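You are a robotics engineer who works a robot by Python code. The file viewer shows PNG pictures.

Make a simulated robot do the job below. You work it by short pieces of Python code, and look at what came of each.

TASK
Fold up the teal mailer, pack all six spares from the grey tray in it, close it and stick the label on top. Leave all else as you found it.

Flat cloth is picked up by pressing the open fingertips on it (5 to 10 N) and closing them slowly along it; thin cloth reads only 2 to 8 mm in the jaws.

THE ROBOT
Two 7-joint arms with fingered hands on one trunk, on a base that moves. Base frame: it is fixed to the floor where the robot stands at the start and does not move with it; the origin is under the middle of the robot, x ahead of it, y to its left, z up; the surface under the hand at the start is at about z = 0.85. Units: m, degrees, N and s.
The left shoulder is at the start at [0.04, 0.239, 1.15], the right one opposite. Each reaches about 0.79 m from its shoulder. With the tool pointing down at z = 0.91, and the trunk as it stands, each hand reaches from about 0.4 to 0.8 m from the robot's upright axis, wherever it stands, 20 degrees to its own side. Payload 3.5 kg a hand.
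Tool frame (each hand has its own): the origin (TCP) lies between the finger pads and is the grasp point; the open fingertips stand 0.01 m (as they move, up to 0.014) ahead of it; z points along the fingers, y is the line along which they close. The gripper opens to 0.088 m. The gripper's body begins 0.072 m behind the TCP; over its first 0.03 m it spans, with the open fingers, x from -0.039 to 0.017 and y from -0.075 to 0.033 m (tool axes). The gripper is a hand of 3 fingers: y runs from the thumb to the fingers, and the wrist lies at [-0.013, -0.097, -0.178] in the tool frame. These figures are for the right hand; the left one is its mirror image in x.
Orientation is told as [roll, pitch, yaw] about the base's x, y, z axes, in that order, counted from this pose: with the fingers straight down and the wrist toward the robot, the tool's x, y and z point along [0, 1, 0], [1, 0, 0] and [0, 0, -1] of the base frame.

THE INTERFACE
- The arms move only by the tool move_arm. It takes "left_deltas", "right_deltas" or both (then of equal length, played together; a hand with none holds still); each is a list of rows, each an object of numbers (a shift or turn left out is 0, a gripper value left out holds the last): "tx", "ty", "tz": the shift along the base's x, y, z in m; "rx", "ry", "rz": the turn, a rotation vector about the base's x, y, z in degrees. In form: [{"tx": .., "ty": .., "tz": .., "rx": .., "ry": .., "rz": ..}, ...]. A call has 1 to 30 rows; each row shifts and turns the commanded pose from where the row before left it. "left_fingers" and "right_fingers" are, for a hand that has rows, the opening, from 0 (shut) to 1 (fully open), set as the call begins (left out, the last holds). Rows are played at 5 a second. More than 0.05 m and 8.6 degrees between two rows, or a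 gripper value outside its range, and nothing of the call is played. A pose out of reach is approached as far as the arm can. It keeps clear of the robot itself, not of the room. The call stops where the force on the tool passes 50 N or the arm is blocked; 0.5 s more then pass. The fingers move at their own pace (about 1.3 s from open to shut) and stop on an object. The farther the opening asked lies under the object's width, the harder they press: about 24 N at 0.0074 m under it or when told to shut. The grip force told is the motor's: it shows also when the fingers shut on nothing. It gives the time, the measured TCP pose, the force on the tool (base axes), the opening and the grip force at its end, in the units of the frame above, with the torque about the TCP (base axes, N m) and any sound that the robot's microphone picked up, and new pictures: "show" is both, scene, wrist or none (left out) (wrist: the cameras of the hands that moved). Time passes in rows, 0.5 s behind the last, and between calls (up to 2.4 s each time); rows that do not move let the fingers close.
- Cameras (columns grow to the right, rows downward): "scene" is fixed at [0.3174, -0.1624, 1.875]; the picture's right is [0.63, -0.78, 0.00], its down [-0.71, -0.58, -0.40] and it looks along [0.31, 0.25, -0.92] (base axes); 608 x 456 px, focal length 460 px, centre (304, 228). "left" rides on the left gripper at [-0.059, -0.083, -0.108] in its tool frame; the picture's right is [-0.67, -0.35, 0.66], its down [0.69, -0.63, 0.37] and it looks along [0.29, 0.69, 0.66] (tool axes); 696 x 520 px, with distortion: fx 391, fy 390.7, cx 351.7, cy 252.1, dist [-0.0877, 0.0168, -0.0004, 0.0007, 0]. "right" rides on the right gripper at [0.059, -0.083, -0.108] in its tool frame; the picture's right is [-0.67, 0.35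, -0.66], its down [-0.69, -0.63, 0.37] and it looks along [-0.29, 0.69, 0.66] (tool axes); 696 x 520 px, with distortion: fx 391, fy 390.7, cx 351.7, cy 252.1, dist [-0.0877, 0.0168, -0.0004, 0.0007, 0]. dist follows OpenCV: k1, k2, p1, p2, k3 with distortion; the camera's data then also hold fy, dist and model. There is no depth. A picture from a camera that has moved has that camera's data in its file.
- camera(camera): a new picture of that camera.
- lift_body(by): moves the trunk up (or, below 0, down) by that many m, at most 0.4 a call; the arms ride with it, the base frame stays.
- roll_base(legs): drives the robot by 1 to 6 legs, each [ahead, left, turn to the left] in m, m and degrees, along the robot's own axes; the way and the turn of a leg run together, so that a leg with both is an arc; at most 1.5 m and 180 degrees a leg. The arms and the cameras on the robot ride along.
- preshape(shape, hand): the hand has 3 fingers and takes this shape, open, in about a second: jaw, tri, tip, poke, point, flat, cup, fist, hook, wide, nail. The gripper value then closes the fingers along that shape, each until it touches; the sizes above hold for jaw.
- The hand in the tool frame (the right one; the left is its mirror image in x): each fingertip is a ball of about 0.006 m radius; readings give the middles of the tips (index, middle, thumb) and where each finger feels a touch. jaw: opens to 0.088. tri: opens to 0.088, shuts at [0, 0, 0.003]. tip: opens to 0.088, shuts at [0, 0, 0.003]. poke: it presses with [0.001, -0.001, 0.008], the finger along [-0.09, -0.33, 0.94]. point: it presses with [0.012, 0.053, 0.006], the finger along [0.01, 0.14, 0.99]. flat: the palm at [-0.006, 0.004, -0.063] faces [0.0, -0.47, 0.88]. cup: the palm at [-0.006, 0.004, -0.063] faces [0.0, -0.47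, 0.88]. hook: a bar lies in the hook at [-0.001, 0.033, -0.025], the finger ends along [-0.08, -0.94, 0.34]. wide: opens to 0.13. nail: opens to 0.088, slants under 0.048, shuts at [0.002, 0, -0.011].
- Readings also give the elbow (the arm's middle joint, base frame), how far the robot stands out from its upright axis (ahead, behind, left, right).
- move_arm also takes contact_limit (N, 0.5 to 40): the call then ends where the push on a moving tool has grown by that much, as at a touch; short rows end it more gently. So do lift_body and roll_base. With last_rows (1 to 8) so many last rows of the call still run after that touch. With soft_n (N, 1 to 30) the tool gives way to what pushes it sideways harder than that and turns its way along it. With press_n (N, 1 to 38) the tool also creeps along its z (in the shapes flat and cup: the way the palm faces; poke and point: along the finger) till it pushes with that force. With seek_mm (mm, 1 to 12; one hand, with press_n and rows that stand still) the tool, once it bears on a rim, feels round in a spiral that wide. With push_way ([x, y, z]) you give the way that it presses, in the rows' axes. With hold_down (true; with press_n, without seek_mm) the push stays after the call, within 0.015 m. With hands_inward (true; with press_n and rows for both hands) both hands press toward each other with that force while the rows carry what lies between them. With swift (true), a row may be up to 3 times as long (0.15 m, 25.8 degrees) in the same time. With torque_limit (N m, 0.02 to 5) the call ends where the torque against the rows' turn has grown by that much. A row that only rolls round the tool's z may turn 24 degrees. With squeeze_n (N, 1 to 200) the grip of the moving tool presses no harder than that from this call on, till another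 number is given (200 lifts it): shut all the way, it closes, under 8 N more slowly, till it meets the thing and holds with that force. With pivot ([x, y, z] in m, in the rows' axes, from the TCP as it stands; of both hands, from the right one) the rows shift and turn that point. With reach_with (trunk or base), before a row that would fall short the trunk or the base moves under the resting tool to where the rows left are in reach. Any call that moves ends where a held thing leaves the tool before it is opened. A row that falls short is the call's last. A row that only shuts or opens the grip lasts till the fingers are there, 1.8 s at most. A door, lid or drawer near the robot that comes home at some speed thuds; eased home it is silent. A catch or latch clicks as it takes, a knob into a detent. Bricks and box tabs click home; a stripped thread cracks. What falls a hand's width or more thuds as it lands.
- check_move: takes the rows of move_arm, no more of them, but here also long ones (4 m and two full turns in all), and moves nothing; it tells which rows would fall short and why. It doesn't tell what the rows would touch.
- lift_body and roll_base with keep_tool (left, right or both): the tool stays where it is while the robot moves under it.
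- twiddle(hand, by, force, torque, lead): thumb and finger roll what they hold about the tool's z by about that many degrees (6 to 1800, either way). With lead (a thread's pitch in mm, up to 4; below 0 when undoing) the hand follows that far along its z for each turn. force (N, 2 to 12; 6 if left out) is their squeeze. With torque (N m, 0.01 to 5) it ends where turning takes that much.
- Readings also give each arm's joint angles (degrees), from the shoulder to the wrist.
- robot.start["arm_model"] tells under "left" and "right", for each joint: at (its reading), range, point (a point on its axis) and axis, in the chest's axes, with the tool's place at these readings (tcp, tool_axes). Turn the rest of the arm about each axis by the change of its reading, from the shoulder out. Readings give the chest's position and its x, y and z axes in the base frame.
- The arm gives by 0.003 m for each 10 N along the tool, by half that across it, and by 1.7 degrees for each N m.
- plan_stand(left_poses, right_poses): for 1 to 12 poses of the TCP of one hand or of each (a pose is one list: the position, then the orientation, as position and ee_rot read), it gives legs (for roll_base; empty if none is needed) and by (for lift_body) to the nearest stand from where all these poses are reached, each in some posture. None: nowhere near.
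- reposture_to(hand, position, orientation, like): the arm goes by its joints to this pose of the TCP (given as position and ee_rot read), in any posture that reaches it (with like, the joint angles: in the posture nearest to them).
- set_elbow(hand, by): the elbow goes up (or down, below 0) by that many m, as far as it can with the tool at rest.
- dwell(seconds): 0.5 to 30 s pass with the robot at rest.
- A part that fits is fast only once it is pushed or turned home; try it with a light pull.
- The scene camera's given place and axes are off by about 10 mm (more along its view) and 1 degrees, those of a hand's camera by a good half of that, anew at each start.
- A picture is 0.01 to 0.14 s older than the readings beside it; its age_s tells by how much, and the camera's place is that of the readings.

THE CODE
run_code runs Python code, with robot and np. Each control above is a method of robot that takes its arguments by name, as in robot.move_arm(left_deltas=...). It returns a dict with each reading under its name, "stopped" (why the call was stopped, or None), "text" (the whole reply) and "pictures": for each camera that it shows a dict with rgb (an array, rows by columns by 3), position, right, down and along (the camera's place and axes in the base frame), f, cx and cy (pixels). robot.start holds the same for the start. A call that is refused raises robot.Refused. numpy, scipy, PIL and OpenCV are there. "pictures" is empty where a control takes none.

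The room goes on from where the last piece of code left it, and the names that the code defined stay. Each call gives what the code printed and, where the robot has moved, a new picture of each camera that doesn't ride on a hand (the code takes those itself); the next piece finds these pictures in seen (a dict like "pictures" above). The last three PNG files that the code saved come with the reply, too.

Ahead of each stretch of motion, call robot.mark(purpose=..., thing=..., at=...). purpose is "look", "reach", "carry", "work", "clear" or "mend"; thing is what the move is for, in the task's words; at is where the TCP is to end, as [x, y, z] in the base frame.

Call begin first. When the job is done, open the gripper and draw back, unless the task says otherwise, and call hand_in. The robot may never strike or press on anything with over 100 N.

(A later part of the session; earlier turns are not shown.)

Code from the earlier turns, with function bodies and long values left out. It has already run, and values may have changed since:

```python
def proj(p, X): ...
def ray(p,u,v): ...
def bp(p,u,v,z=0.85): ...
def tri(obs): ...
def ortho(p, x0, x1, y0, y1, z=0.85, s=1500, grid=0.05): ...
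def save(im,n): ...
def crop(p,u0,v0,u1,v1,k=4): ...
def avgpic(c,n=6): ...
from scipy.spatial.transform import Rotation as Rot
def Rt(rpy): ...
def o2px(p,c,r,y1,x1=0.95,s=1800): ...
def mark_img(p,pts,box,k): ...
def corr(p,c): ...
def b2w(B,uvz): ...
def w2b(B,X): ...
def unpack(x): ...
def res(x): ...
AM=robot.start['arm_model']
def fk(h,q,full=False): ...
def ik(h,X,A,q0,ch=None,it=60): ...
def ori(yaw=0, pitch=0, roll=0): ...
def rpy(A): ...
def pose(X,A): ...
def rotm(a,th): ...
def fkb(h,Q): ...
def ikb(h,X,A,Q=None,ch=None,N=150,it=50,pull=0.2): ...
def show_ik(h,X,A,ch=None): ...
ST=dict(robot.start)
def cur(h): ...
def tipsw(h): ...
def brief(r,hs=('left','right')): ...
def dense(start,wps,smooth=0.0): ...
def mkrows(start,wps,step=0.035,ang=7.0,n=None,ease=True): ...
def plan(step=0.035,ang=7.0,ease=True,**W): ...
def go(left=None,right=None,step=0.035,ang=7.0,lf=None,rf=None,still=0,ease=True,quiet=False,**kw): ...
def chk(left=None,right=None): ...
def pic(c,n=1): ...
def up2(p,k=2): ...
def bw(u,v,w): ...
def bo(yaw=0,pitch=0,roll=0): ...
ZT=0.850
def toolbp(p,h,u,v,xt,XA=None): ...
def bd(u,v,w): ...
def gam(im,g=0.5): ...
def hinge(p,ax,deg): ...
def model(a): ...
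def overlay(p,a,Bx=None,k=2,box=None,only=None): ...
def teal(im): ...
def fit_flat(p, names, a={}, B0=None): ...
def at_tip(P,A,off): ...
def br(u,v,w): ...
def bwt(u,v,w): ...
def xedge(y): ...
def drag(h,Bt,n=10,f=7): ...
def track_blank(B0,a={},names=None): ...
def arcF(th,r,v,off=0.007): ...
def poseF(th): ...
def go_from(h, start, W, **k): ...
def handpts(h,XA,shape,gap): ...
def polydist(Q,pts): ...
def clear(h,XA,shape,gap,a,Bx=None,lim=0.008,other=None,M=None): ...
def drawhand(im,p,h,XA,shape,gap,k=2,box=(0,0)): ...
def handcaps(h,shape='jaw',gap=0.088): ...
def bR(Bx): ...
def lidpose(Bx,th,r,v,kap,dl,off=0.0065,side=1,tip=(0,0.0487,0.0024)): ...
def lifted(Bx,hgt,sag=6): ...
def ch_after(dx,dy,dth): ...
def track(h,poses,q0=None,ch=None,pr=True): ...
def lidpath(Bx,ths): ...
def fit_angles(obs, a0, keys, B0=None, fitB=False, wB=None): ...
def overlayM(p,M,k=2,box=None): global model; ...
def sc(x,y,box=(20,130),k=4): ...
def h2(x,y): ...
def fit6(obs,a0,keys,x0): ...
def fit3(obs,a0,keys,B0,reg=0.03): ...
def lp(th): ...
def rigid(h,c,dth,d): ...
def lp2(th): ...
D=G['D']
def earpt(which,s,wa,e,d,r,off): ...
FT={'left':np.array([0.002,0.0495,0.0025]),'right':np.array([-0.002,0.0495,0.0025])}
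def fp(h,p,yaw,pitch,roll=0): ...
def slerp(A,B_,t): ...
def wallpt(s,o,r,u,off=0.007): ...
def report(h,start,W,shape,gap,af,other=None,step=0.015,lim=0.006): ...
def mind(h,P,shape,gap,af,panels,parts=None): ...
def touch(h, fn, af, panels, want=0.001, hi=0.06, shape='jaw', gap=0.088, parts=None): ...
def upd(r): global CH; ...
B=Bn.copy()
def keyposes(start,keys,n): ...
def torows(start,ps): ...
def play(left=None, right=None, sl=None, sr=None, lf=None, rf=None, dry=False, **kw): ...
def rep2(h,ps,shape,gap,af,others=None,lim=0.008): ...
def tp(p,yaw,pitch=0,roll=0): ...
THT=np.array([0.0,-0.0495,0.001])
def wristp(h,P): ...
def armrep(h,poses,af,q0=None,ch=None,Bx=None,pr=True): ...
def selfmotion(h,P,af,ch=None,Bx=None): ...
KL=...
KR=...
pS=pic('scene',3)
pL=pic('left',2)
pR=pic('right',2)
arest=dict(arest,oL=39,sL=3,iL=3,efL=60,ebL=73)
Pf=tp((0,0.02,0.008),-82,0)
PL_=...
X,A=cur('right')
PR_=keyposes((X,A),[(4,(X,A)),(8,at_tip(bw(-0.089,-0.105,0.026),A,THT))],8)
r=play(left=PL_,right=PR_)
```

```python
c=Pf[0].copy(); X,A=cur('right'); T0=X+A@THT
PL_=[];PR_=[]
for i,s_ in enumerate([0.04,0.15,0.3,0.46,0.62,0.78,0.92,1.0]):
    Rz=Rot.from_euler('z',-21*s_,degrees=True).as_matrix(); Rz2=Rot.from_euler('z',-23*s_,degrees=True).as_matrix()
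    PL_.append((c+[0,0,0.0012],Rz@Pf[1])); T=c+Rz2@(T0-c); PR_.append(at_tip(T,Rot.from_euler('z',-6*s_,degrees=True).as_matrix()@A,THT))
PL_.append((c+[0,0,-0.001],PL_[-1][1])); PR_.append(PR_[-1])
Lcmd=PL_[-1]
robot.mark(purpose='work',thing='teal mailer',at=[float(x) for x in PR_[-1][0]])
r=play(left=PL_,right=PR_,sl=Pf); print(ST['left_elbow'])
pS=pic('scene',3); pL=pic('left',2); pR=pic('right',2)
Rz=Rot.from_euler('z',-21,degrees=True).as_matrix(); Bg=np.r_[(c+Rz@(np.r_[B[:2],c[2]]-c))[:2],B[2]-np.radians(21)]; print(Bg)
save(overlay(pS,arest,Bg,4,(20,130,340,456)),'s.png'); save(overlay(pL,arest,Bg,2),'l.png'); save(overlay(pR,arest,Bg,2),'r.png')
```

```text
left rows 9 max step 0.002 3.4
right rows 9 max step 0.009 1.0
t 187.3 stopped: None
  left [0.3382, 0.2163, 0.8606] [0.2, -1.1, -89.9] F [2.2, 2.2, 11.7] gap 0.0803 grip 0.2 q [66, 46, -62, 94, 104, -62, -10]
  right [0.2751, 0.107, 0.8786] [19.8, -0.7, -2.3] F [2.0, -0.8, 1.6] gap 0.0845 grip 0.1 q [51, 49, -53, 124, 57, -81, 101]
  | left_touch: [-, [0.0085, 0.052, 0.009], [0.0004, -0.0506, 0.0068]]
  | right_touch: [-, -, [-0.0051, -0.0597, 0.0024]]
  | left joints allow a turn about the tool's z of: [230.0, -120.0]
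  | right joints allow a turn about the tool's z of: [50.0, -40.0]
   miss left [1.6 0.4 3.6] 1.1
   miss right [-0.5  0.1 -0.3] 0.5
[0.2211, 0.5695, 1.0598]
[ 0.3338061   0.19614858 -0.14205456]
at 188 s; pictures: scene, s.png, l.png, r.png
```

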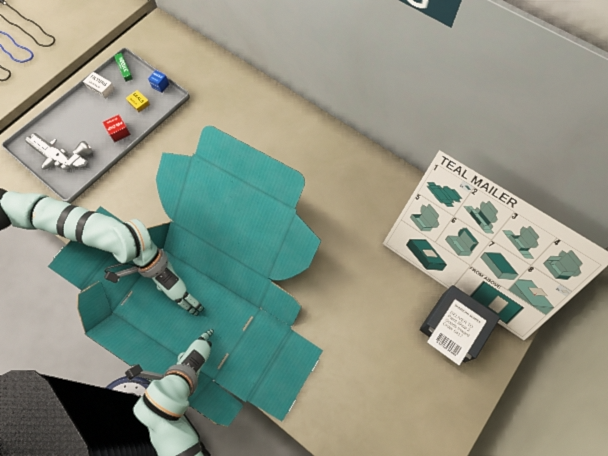

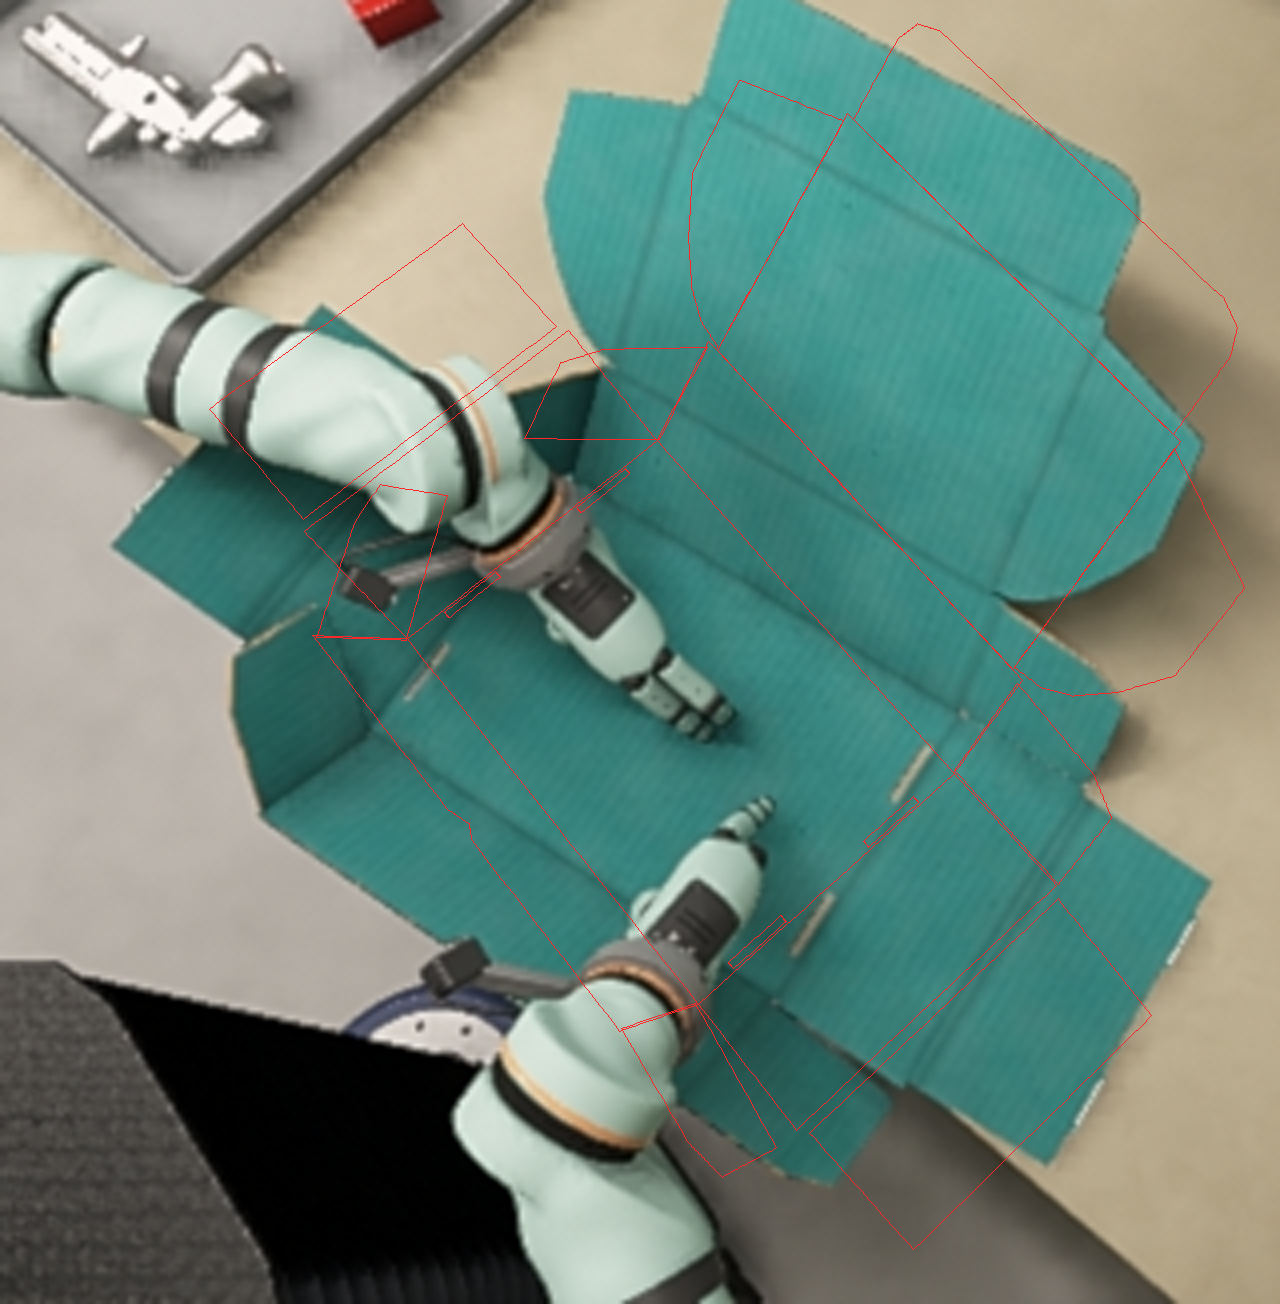

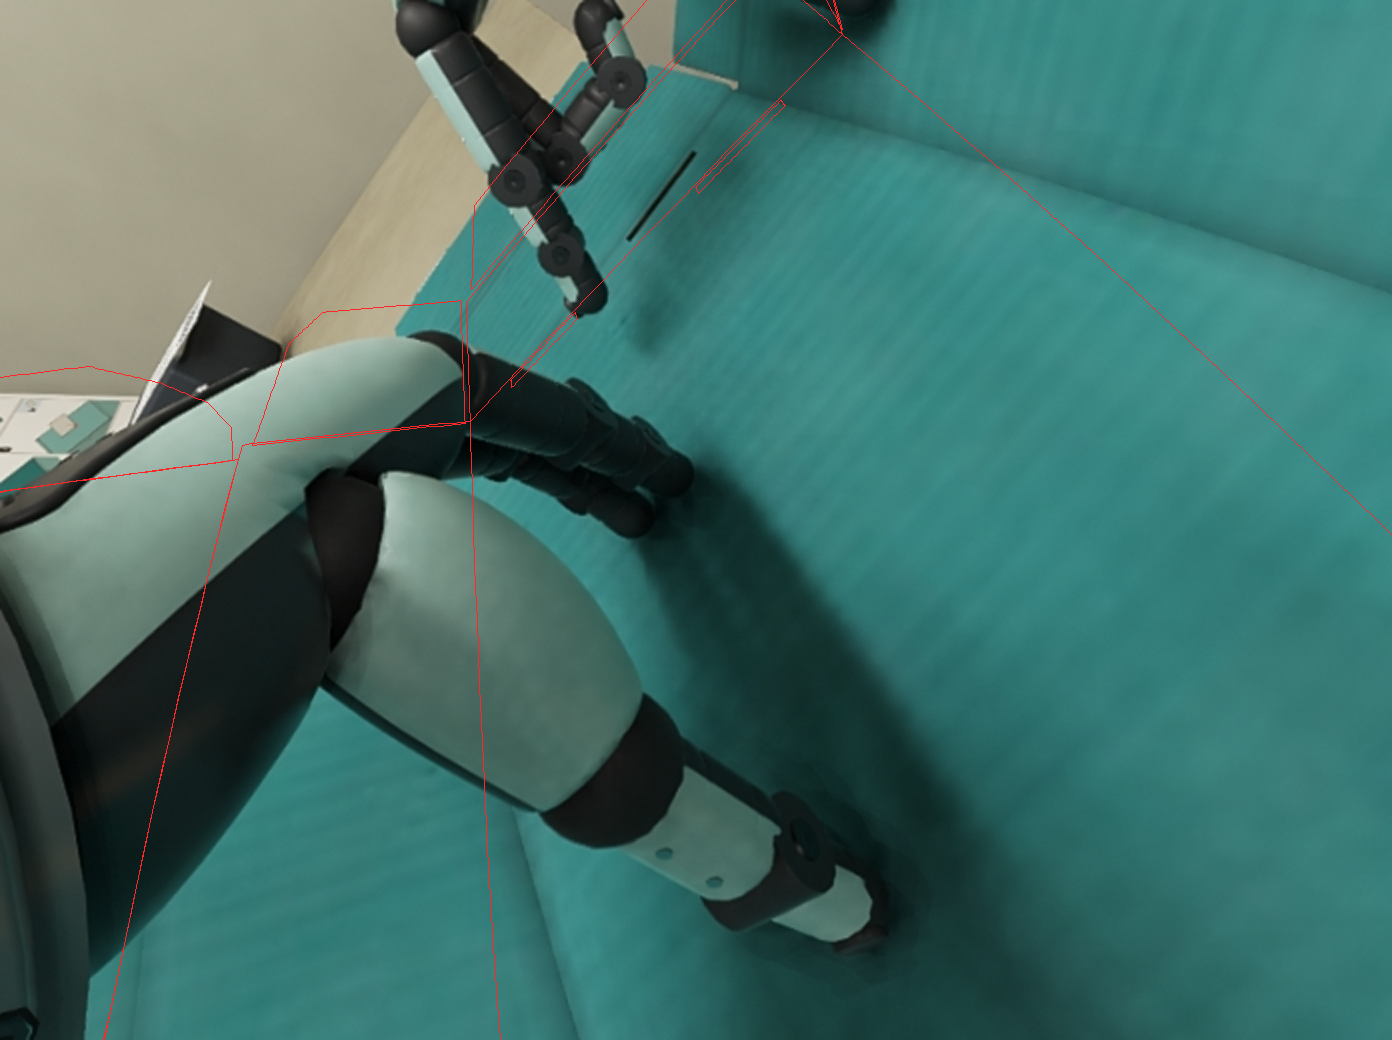

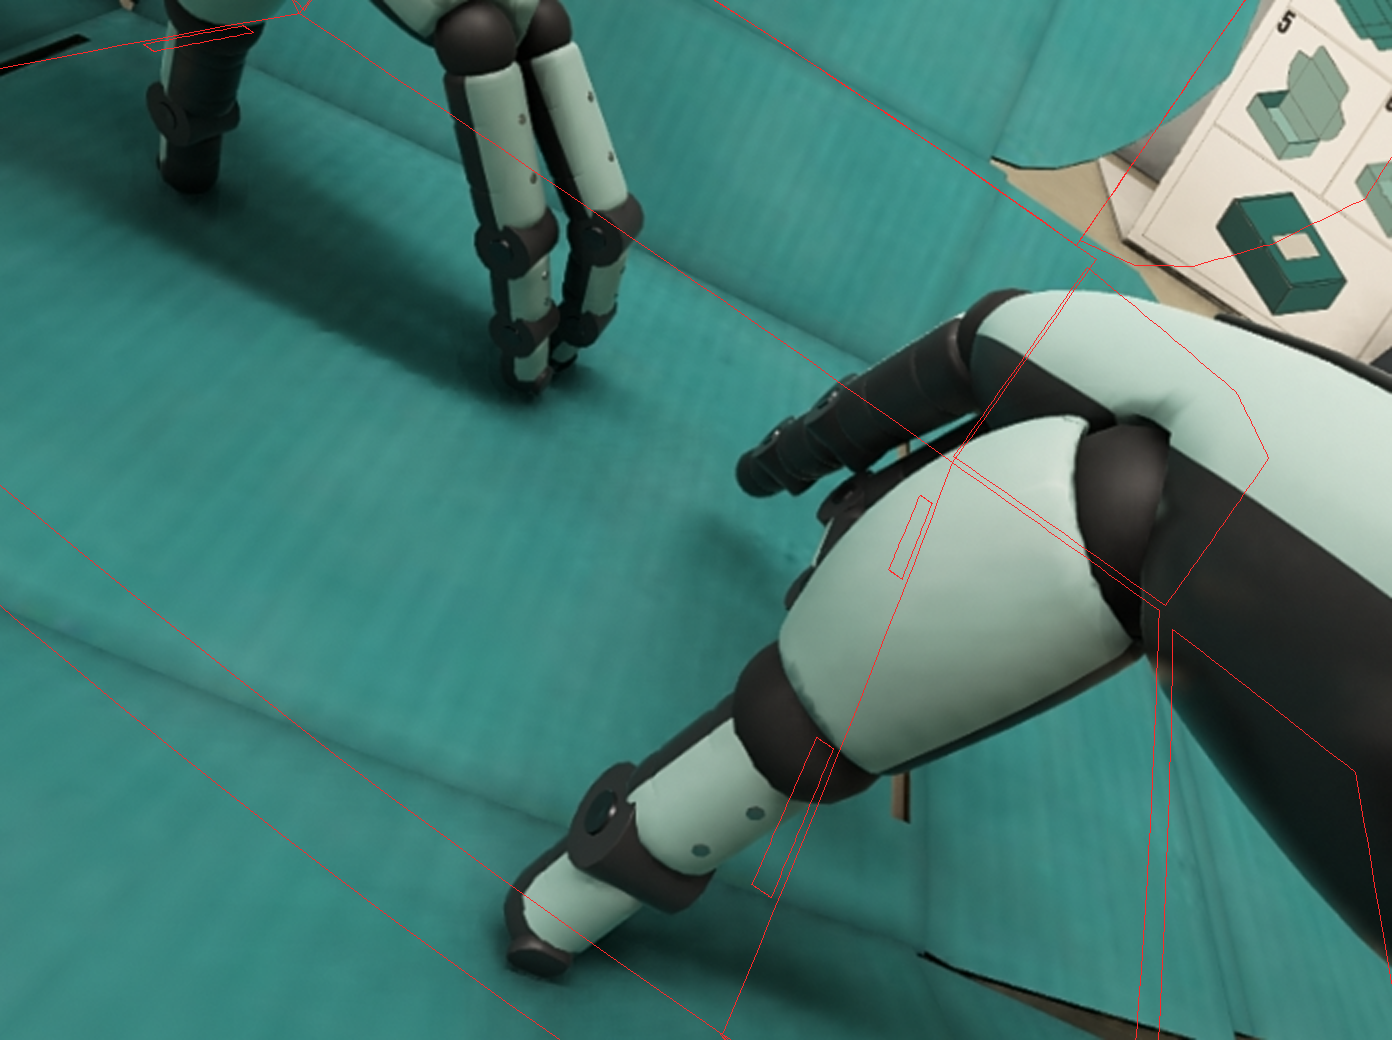

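```python
obs=[(pS,'iR',2,sc(1212,883)),(pS,'iR',1,sc(1048,1165)),(pS,'dL',5,sc(571,91)),(pS,'dR',5,sc(1204,441)),(pS,'lid',1,sc(1104,318)),(pS,'iL',1,sc(113,546)),(pS,'iL',2,sc(322,305)),(pS,'front',5,sc(262,812)),(pS,'base',3,sc(372,733)),(pR,'base',0,h2(922,952)),(pL,'base',0,h2(738,88)),(pS,'efR',2,sc(833,1184))]
a,Bn=fit3(obs,dict(arest,f=35),['f','b','l','oL','efR'],np.array([0.335,0.196,np.radians(5)]))
print(w2b(Bn,tipsw('left'))-[0,0,ZT], w2b(Bn,tipsw('right'))-[0,0,ZT])
for v in (0.139,0,-0.139,-0.225,-0.31):
    P=b2w(Bn,[-D,v,0]); print(v,P.round(3),'overhang',round((xedge(P[1])-P[0])*1000))
save(overlay(pS,a,Bn,4,(20,130,340,456)),'s.png'); save(overlay(pR,a,Bn,2),'r.png')
```

```text
[0.3231 0.1916] 7.9 {'f': 40.2, 'b': 45.6, 'l': -0.8, 'efL': 60, 'efR': -9.3, 'ebL': 73, 'oL': 33.5, 'sL': 3, 'iL': 3} res [0.6 0.7 1.6 0.6 1.1 1.5 1.3 0.8 1.4 3.9 0.5 0.3]
[[ 0.00642047 -0.02477694  0.00970873]
 [ 0.02204744 -0.02936435  0.00841126]
 [ 0.02495699  0.07230541  0.00873192]] [[-0.01199345 -0.08494968  0.02679807]
 [-0.06656901 -0.09655664  0.06406827]
 [-0.11066735 -0.06796791  0.02796105]]
0.139 [0.214 0.317 0.   ] overhang 48
0 [0.233 0.179 0.   ] overhang 32
-0.139 [0.252 0.041 0.   ] overhang 16
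-0.225 [ 0.264 -0.044  0.   ] overhang 6
-0.31 [ 0.275 -0.128  0.   ] overhang -4
at 188 s; pictures: s.png, r.png
```

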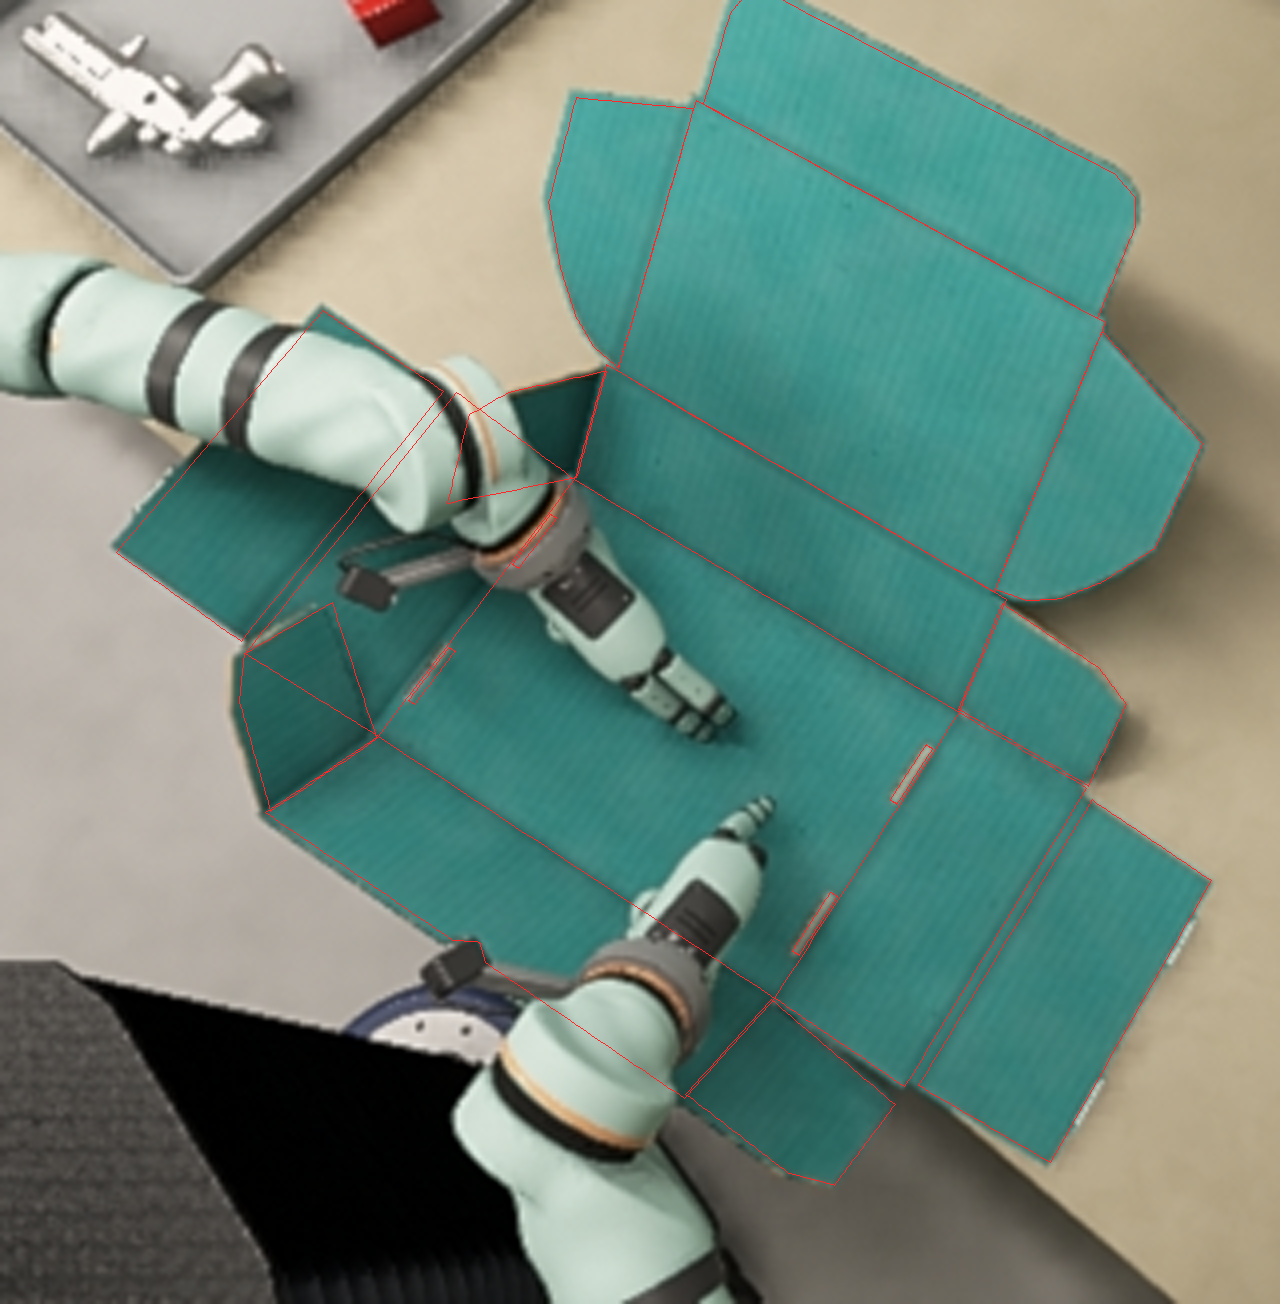

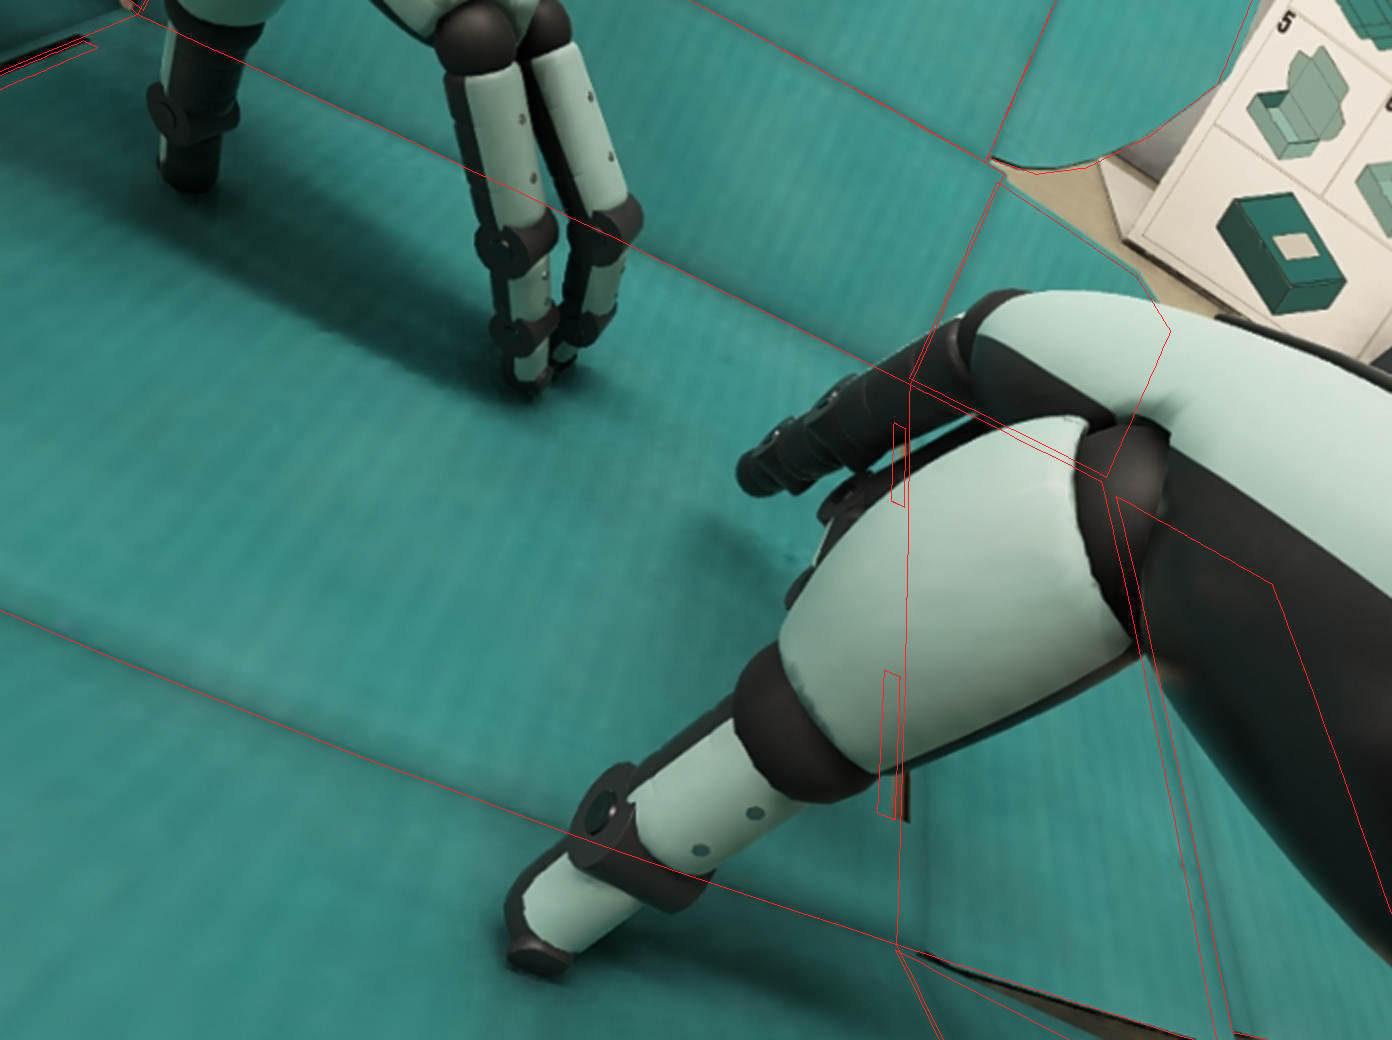

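```python
B=Bn.copy(); ar=dict(a,f=68)
X,A=cur('right'); print(w2b(B,X)-[0,0,ZT],rpy(A))
A1=bo(48,-10,0)
KR=[(2,(bw(-0.035,-0.082,0.034),A)),(4,(bw(-0.01,-0.115,0.048),slerp(A,A1,0.18))),(7,(bw(0.035,-0.2,0.075),slerp(A,A1,0.55))),(10,fp('right',(0.125,-0.252,0.072),44,-9)),(12,fp('right',(0.165,-0.238,0.055),48,-10)),(13,fp('right',(0.172,-0.228,0.048),48,-10))]
PR_=keyposes(cur('right'),KR,13)
rep2('right',PR_[1:],'nail',0.088,ar,('left',[cur('left')],'jaw',0.088),lim=0.015); rep2('right',PR_[-1:],'jaw',0.088,ar,lim=0.02)
armrep('right',[k[1] for k in KR],ar)
play(right=PR_,dry=True)
for e,b in ((0,46),(0,60),(25,62),(50,60)):
    for yaw in (48,60):
        P,off,d=touch('right',lambda off:fp('right',earpt('b',-1,b,e,0.062,0.05,off),yaw,-10),dict(ar,b=b,ebR=e),['ebR']); print(e,b,yaw,round(off,3),d,(w2b(B,P[0]+P[1]@FT['right'])-[0,0,ZT]).round(3),clear('right',P,'jaw',0.088,dict(ar,b=b,ebR=e),lim=0.012))
```

```text
[-0.05919706 -0.0772249   0.0286    ] [19.8 -0.7 -2.3]
   right {'ttip/front': (11, 0)}
   right {}
   [0.3   0.106 0.884] [ 53  48 -53 118  59 -79  97] err 0.0 mar 26 elb [ 0.04 -0.2   1.02] front 77 table 163
   [0.329 0.076 0.898] [ 56  52 -52 111  66 -66  75] err 0.0 mar 33 elb [ 0.04 -0.22  1.04] efR 93 table 166
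   [ 0.385 -0.002  0.925] [ 62  57 -51  91  98 -54  17] err 0.0 mar 53 elb [ 0.04 -0.23  1.08] efR 148 table 187
   [ 0.45  -0.078  0.917] [ 69  44 -41  50 123 -75 -35] err 0.0 mar 41 elb [ 0.1  -0.18  1.07] efR 171 table 181
   [ 0.49  -0.061  0.899] [ 84  24 -34   4 124 -84 -60] err 0.009 mar 2 elb [ 0.16 -0.07  1.12] efR 153 table 162
   [ 0.496 -0.05   0.892] [ 84  23 -33   5 122 -82 -60] err 0.014 mar 3 elb [ 0.16 -0.06  1.11] efR 145 table 155
right rows 13 max step 0.033 7.8
right hand would fall short: row 12, 13 (row 12: the arm is stretched; short by 0.008 m and 1.0 degrees; the last pose is in reach with the trunk moved by -0.1 m; with reach_with the robot looks for a place from which the rows are in reach)
right fingertips at the last pose, as now bent (base frame): [[0.523, -0.011, 0.898], [0.496, -0.062, 0.93], [0.47, -0.089, 0.881]]
0 46 48 0.06 (np.float64(-0.005768981683339438), np.str_('idx'), array([ 0.14 , -0.214,  0.053])) [ 0.169 -0.2   -0.005] {'idx/ebR': -6, 'palm/ebR': -3, 'thm/iR': 10, 'thm/table': -11, 'itip/table': -10, 'mid/table': 0, 'mtip/table': -11, 'idx/table': 1, 'ttip/table': -28}
0 46 60 0.06 (np.float64(-0.00094834729144144), np.str_('idx'), array([ 0.144, -0.22 ,  0.053])) [ 0.169 -0.2   -0.005] {'idx/ebR': -1, 'palm/ebR': 0, 'thm/table': -11, 'itip/table': -10, 'mid/table': 0, 'mtip/table': -11, 'idx/table': 1, 'ttip/table': -28}
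0 60 48 0.047 (np.float64(0.0007355779541410416), np.str_('idx'), array([ 0.136, -0.209,  0.067])) [ 0.157 -0.2    0.021] {'idx/ebR': 1, 'palm/ebR': 11, 'ttip/iR': -2, 'ttip/table': -2}
0 60 60 0.041 (np.float64(0.00043907982955856094), np.str_('idx'), array([ 0.135, -0.21 ,  0.066])) [ 0.152 -0.2    0.024] {'idx/ebR': 0, 'ttip/iR': 10, 'ttip/table': 1}
25 62 48 0.031 (np.float64(0.0005313674288538826), np.str_('idx'), array([ 0.103, -0.21 ,  0.079])) [ 0.116 -0.207  0.044] {'idx/ebR': 1}
25 62 60 0.028 (np.float64(0.0003431768029843584), np.str_('idx'), array([ 0.102, -0.212,  0.08 ])) [ 0.114 -0.206  0.046] {'idx/ebR': 0, 'itip/ebR': 10}
50 60 48 0.022 (np.float64(0.00025288431482210945), np.str_('idx'), array([ 0.077, -0.196,  0.092])) [ 0.087 -0.195  0.061] {'idx/ebR': 0, 'itip/ebR': 6}
50 60 60 0.02 (np.float64(0.00046328264396146637), np.str_('idx'), array([ 0.076, -0.196,  0.092])) [ 0.086 -0.193  0.062] {'idx/ebR': 0, 'itip/ebR': 5, 'mid/ebR': 12}
at 190 s; pictures: scene
```

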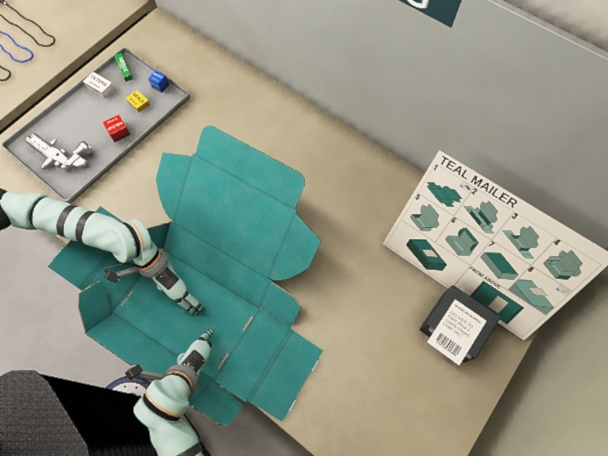

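```python
X,A=cur('right'); A2=Rot.from_euler('y',-4,degrees=True).as_matrix()@A
KR=[(2,at_tip(bw(-0.088,-0.085,0.022),slerp(A,A2,0.5),THT)),(4,at_tip(bw(-0.082,-0.118,0.0125),A2,THT)),(5,at_tip(bw(-0.085,-0.124,0.0108),A2,THT)),(7,at_tip(bw(-0.096,-0.119,0.0105),A2,THT)),(10,at_tip(bw(-0.116,-0.106,0.0105),A2,THT)),(11,at_tip(bw(-0.12,-0.104,0.0105),A2,THT))]
PR_=keyposes((X,A),KR,11)
up=(Lcmd[0]+[0,0,0.0028],Lcmd[1]); Lc2=(Lcmd[0]+[0,0,-0.0008],Lcmd[1])
PL_=keyposes(Lcmd,[(4,Lcmd),(5,up),(11,up),(12,Lc2)],12)
rep2('right',PR_[1:5],'nail',0.088,ar,('left',[cur('left')],'jaw',0.088),lim=0.008)
robot.mark(purpose='work',thing='teal mailer',at=[float(x) for x in PR_[-1][0]])
r=play(left=PL_,right=PR_,sl=Lcmd); Lcmd=Lc2
pS=pic('scene',3); pL=pic('left',2); pR=pic('right',2)
save(crop(pS,20,130,340,456,4),'s.png'); save(crop(pL,0,0,696,520,2),'l.png'); save(crop(pR,0,0,696,520,2),'r.png')
```

```text
right {'ttip/front': (2, 3), 'ttip/base': (2, 3)}
left rows 12 max step 0.004 0.0
right rows 12 max step 0.017 1.0
t 192.5 stopped: None
  left [0.3364, 0.2164, 0.861] [0.2, -1.3, -90.6] F [-4.3, 2.3, 15.0] gap 0.0832 grip 0.2 q [66, 46, -62, 94, 105, -62, -11]
  right [0.2704, 0.0686, 0.8665] [19.7, -5.0, -2.6] F [6.0, -0.7, 3.1] gap 0.082 grip 0.0 q [43, 55, -50, 126, 49, -72, 95]
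  | left_touch: [-, [0.0085, 0.0517, 0.009], [-0.0005, -0.0501, 0.0071]]
  | right_touch: [-, -, [-0.0042, -0.0554, 0.0067]]
  | left joints allow a turn about the tool's z of: [230.0, -120.0]
  | right joints allow a turn about the tool's z of: [50.0, -40.0]
   miss left [-0.2  0.5  4.8] 1.4
   miss right [ 2.6 -1.2  1. ] 0.5
at 193 s; pictures: scene, s.png, l.png, r.png
```

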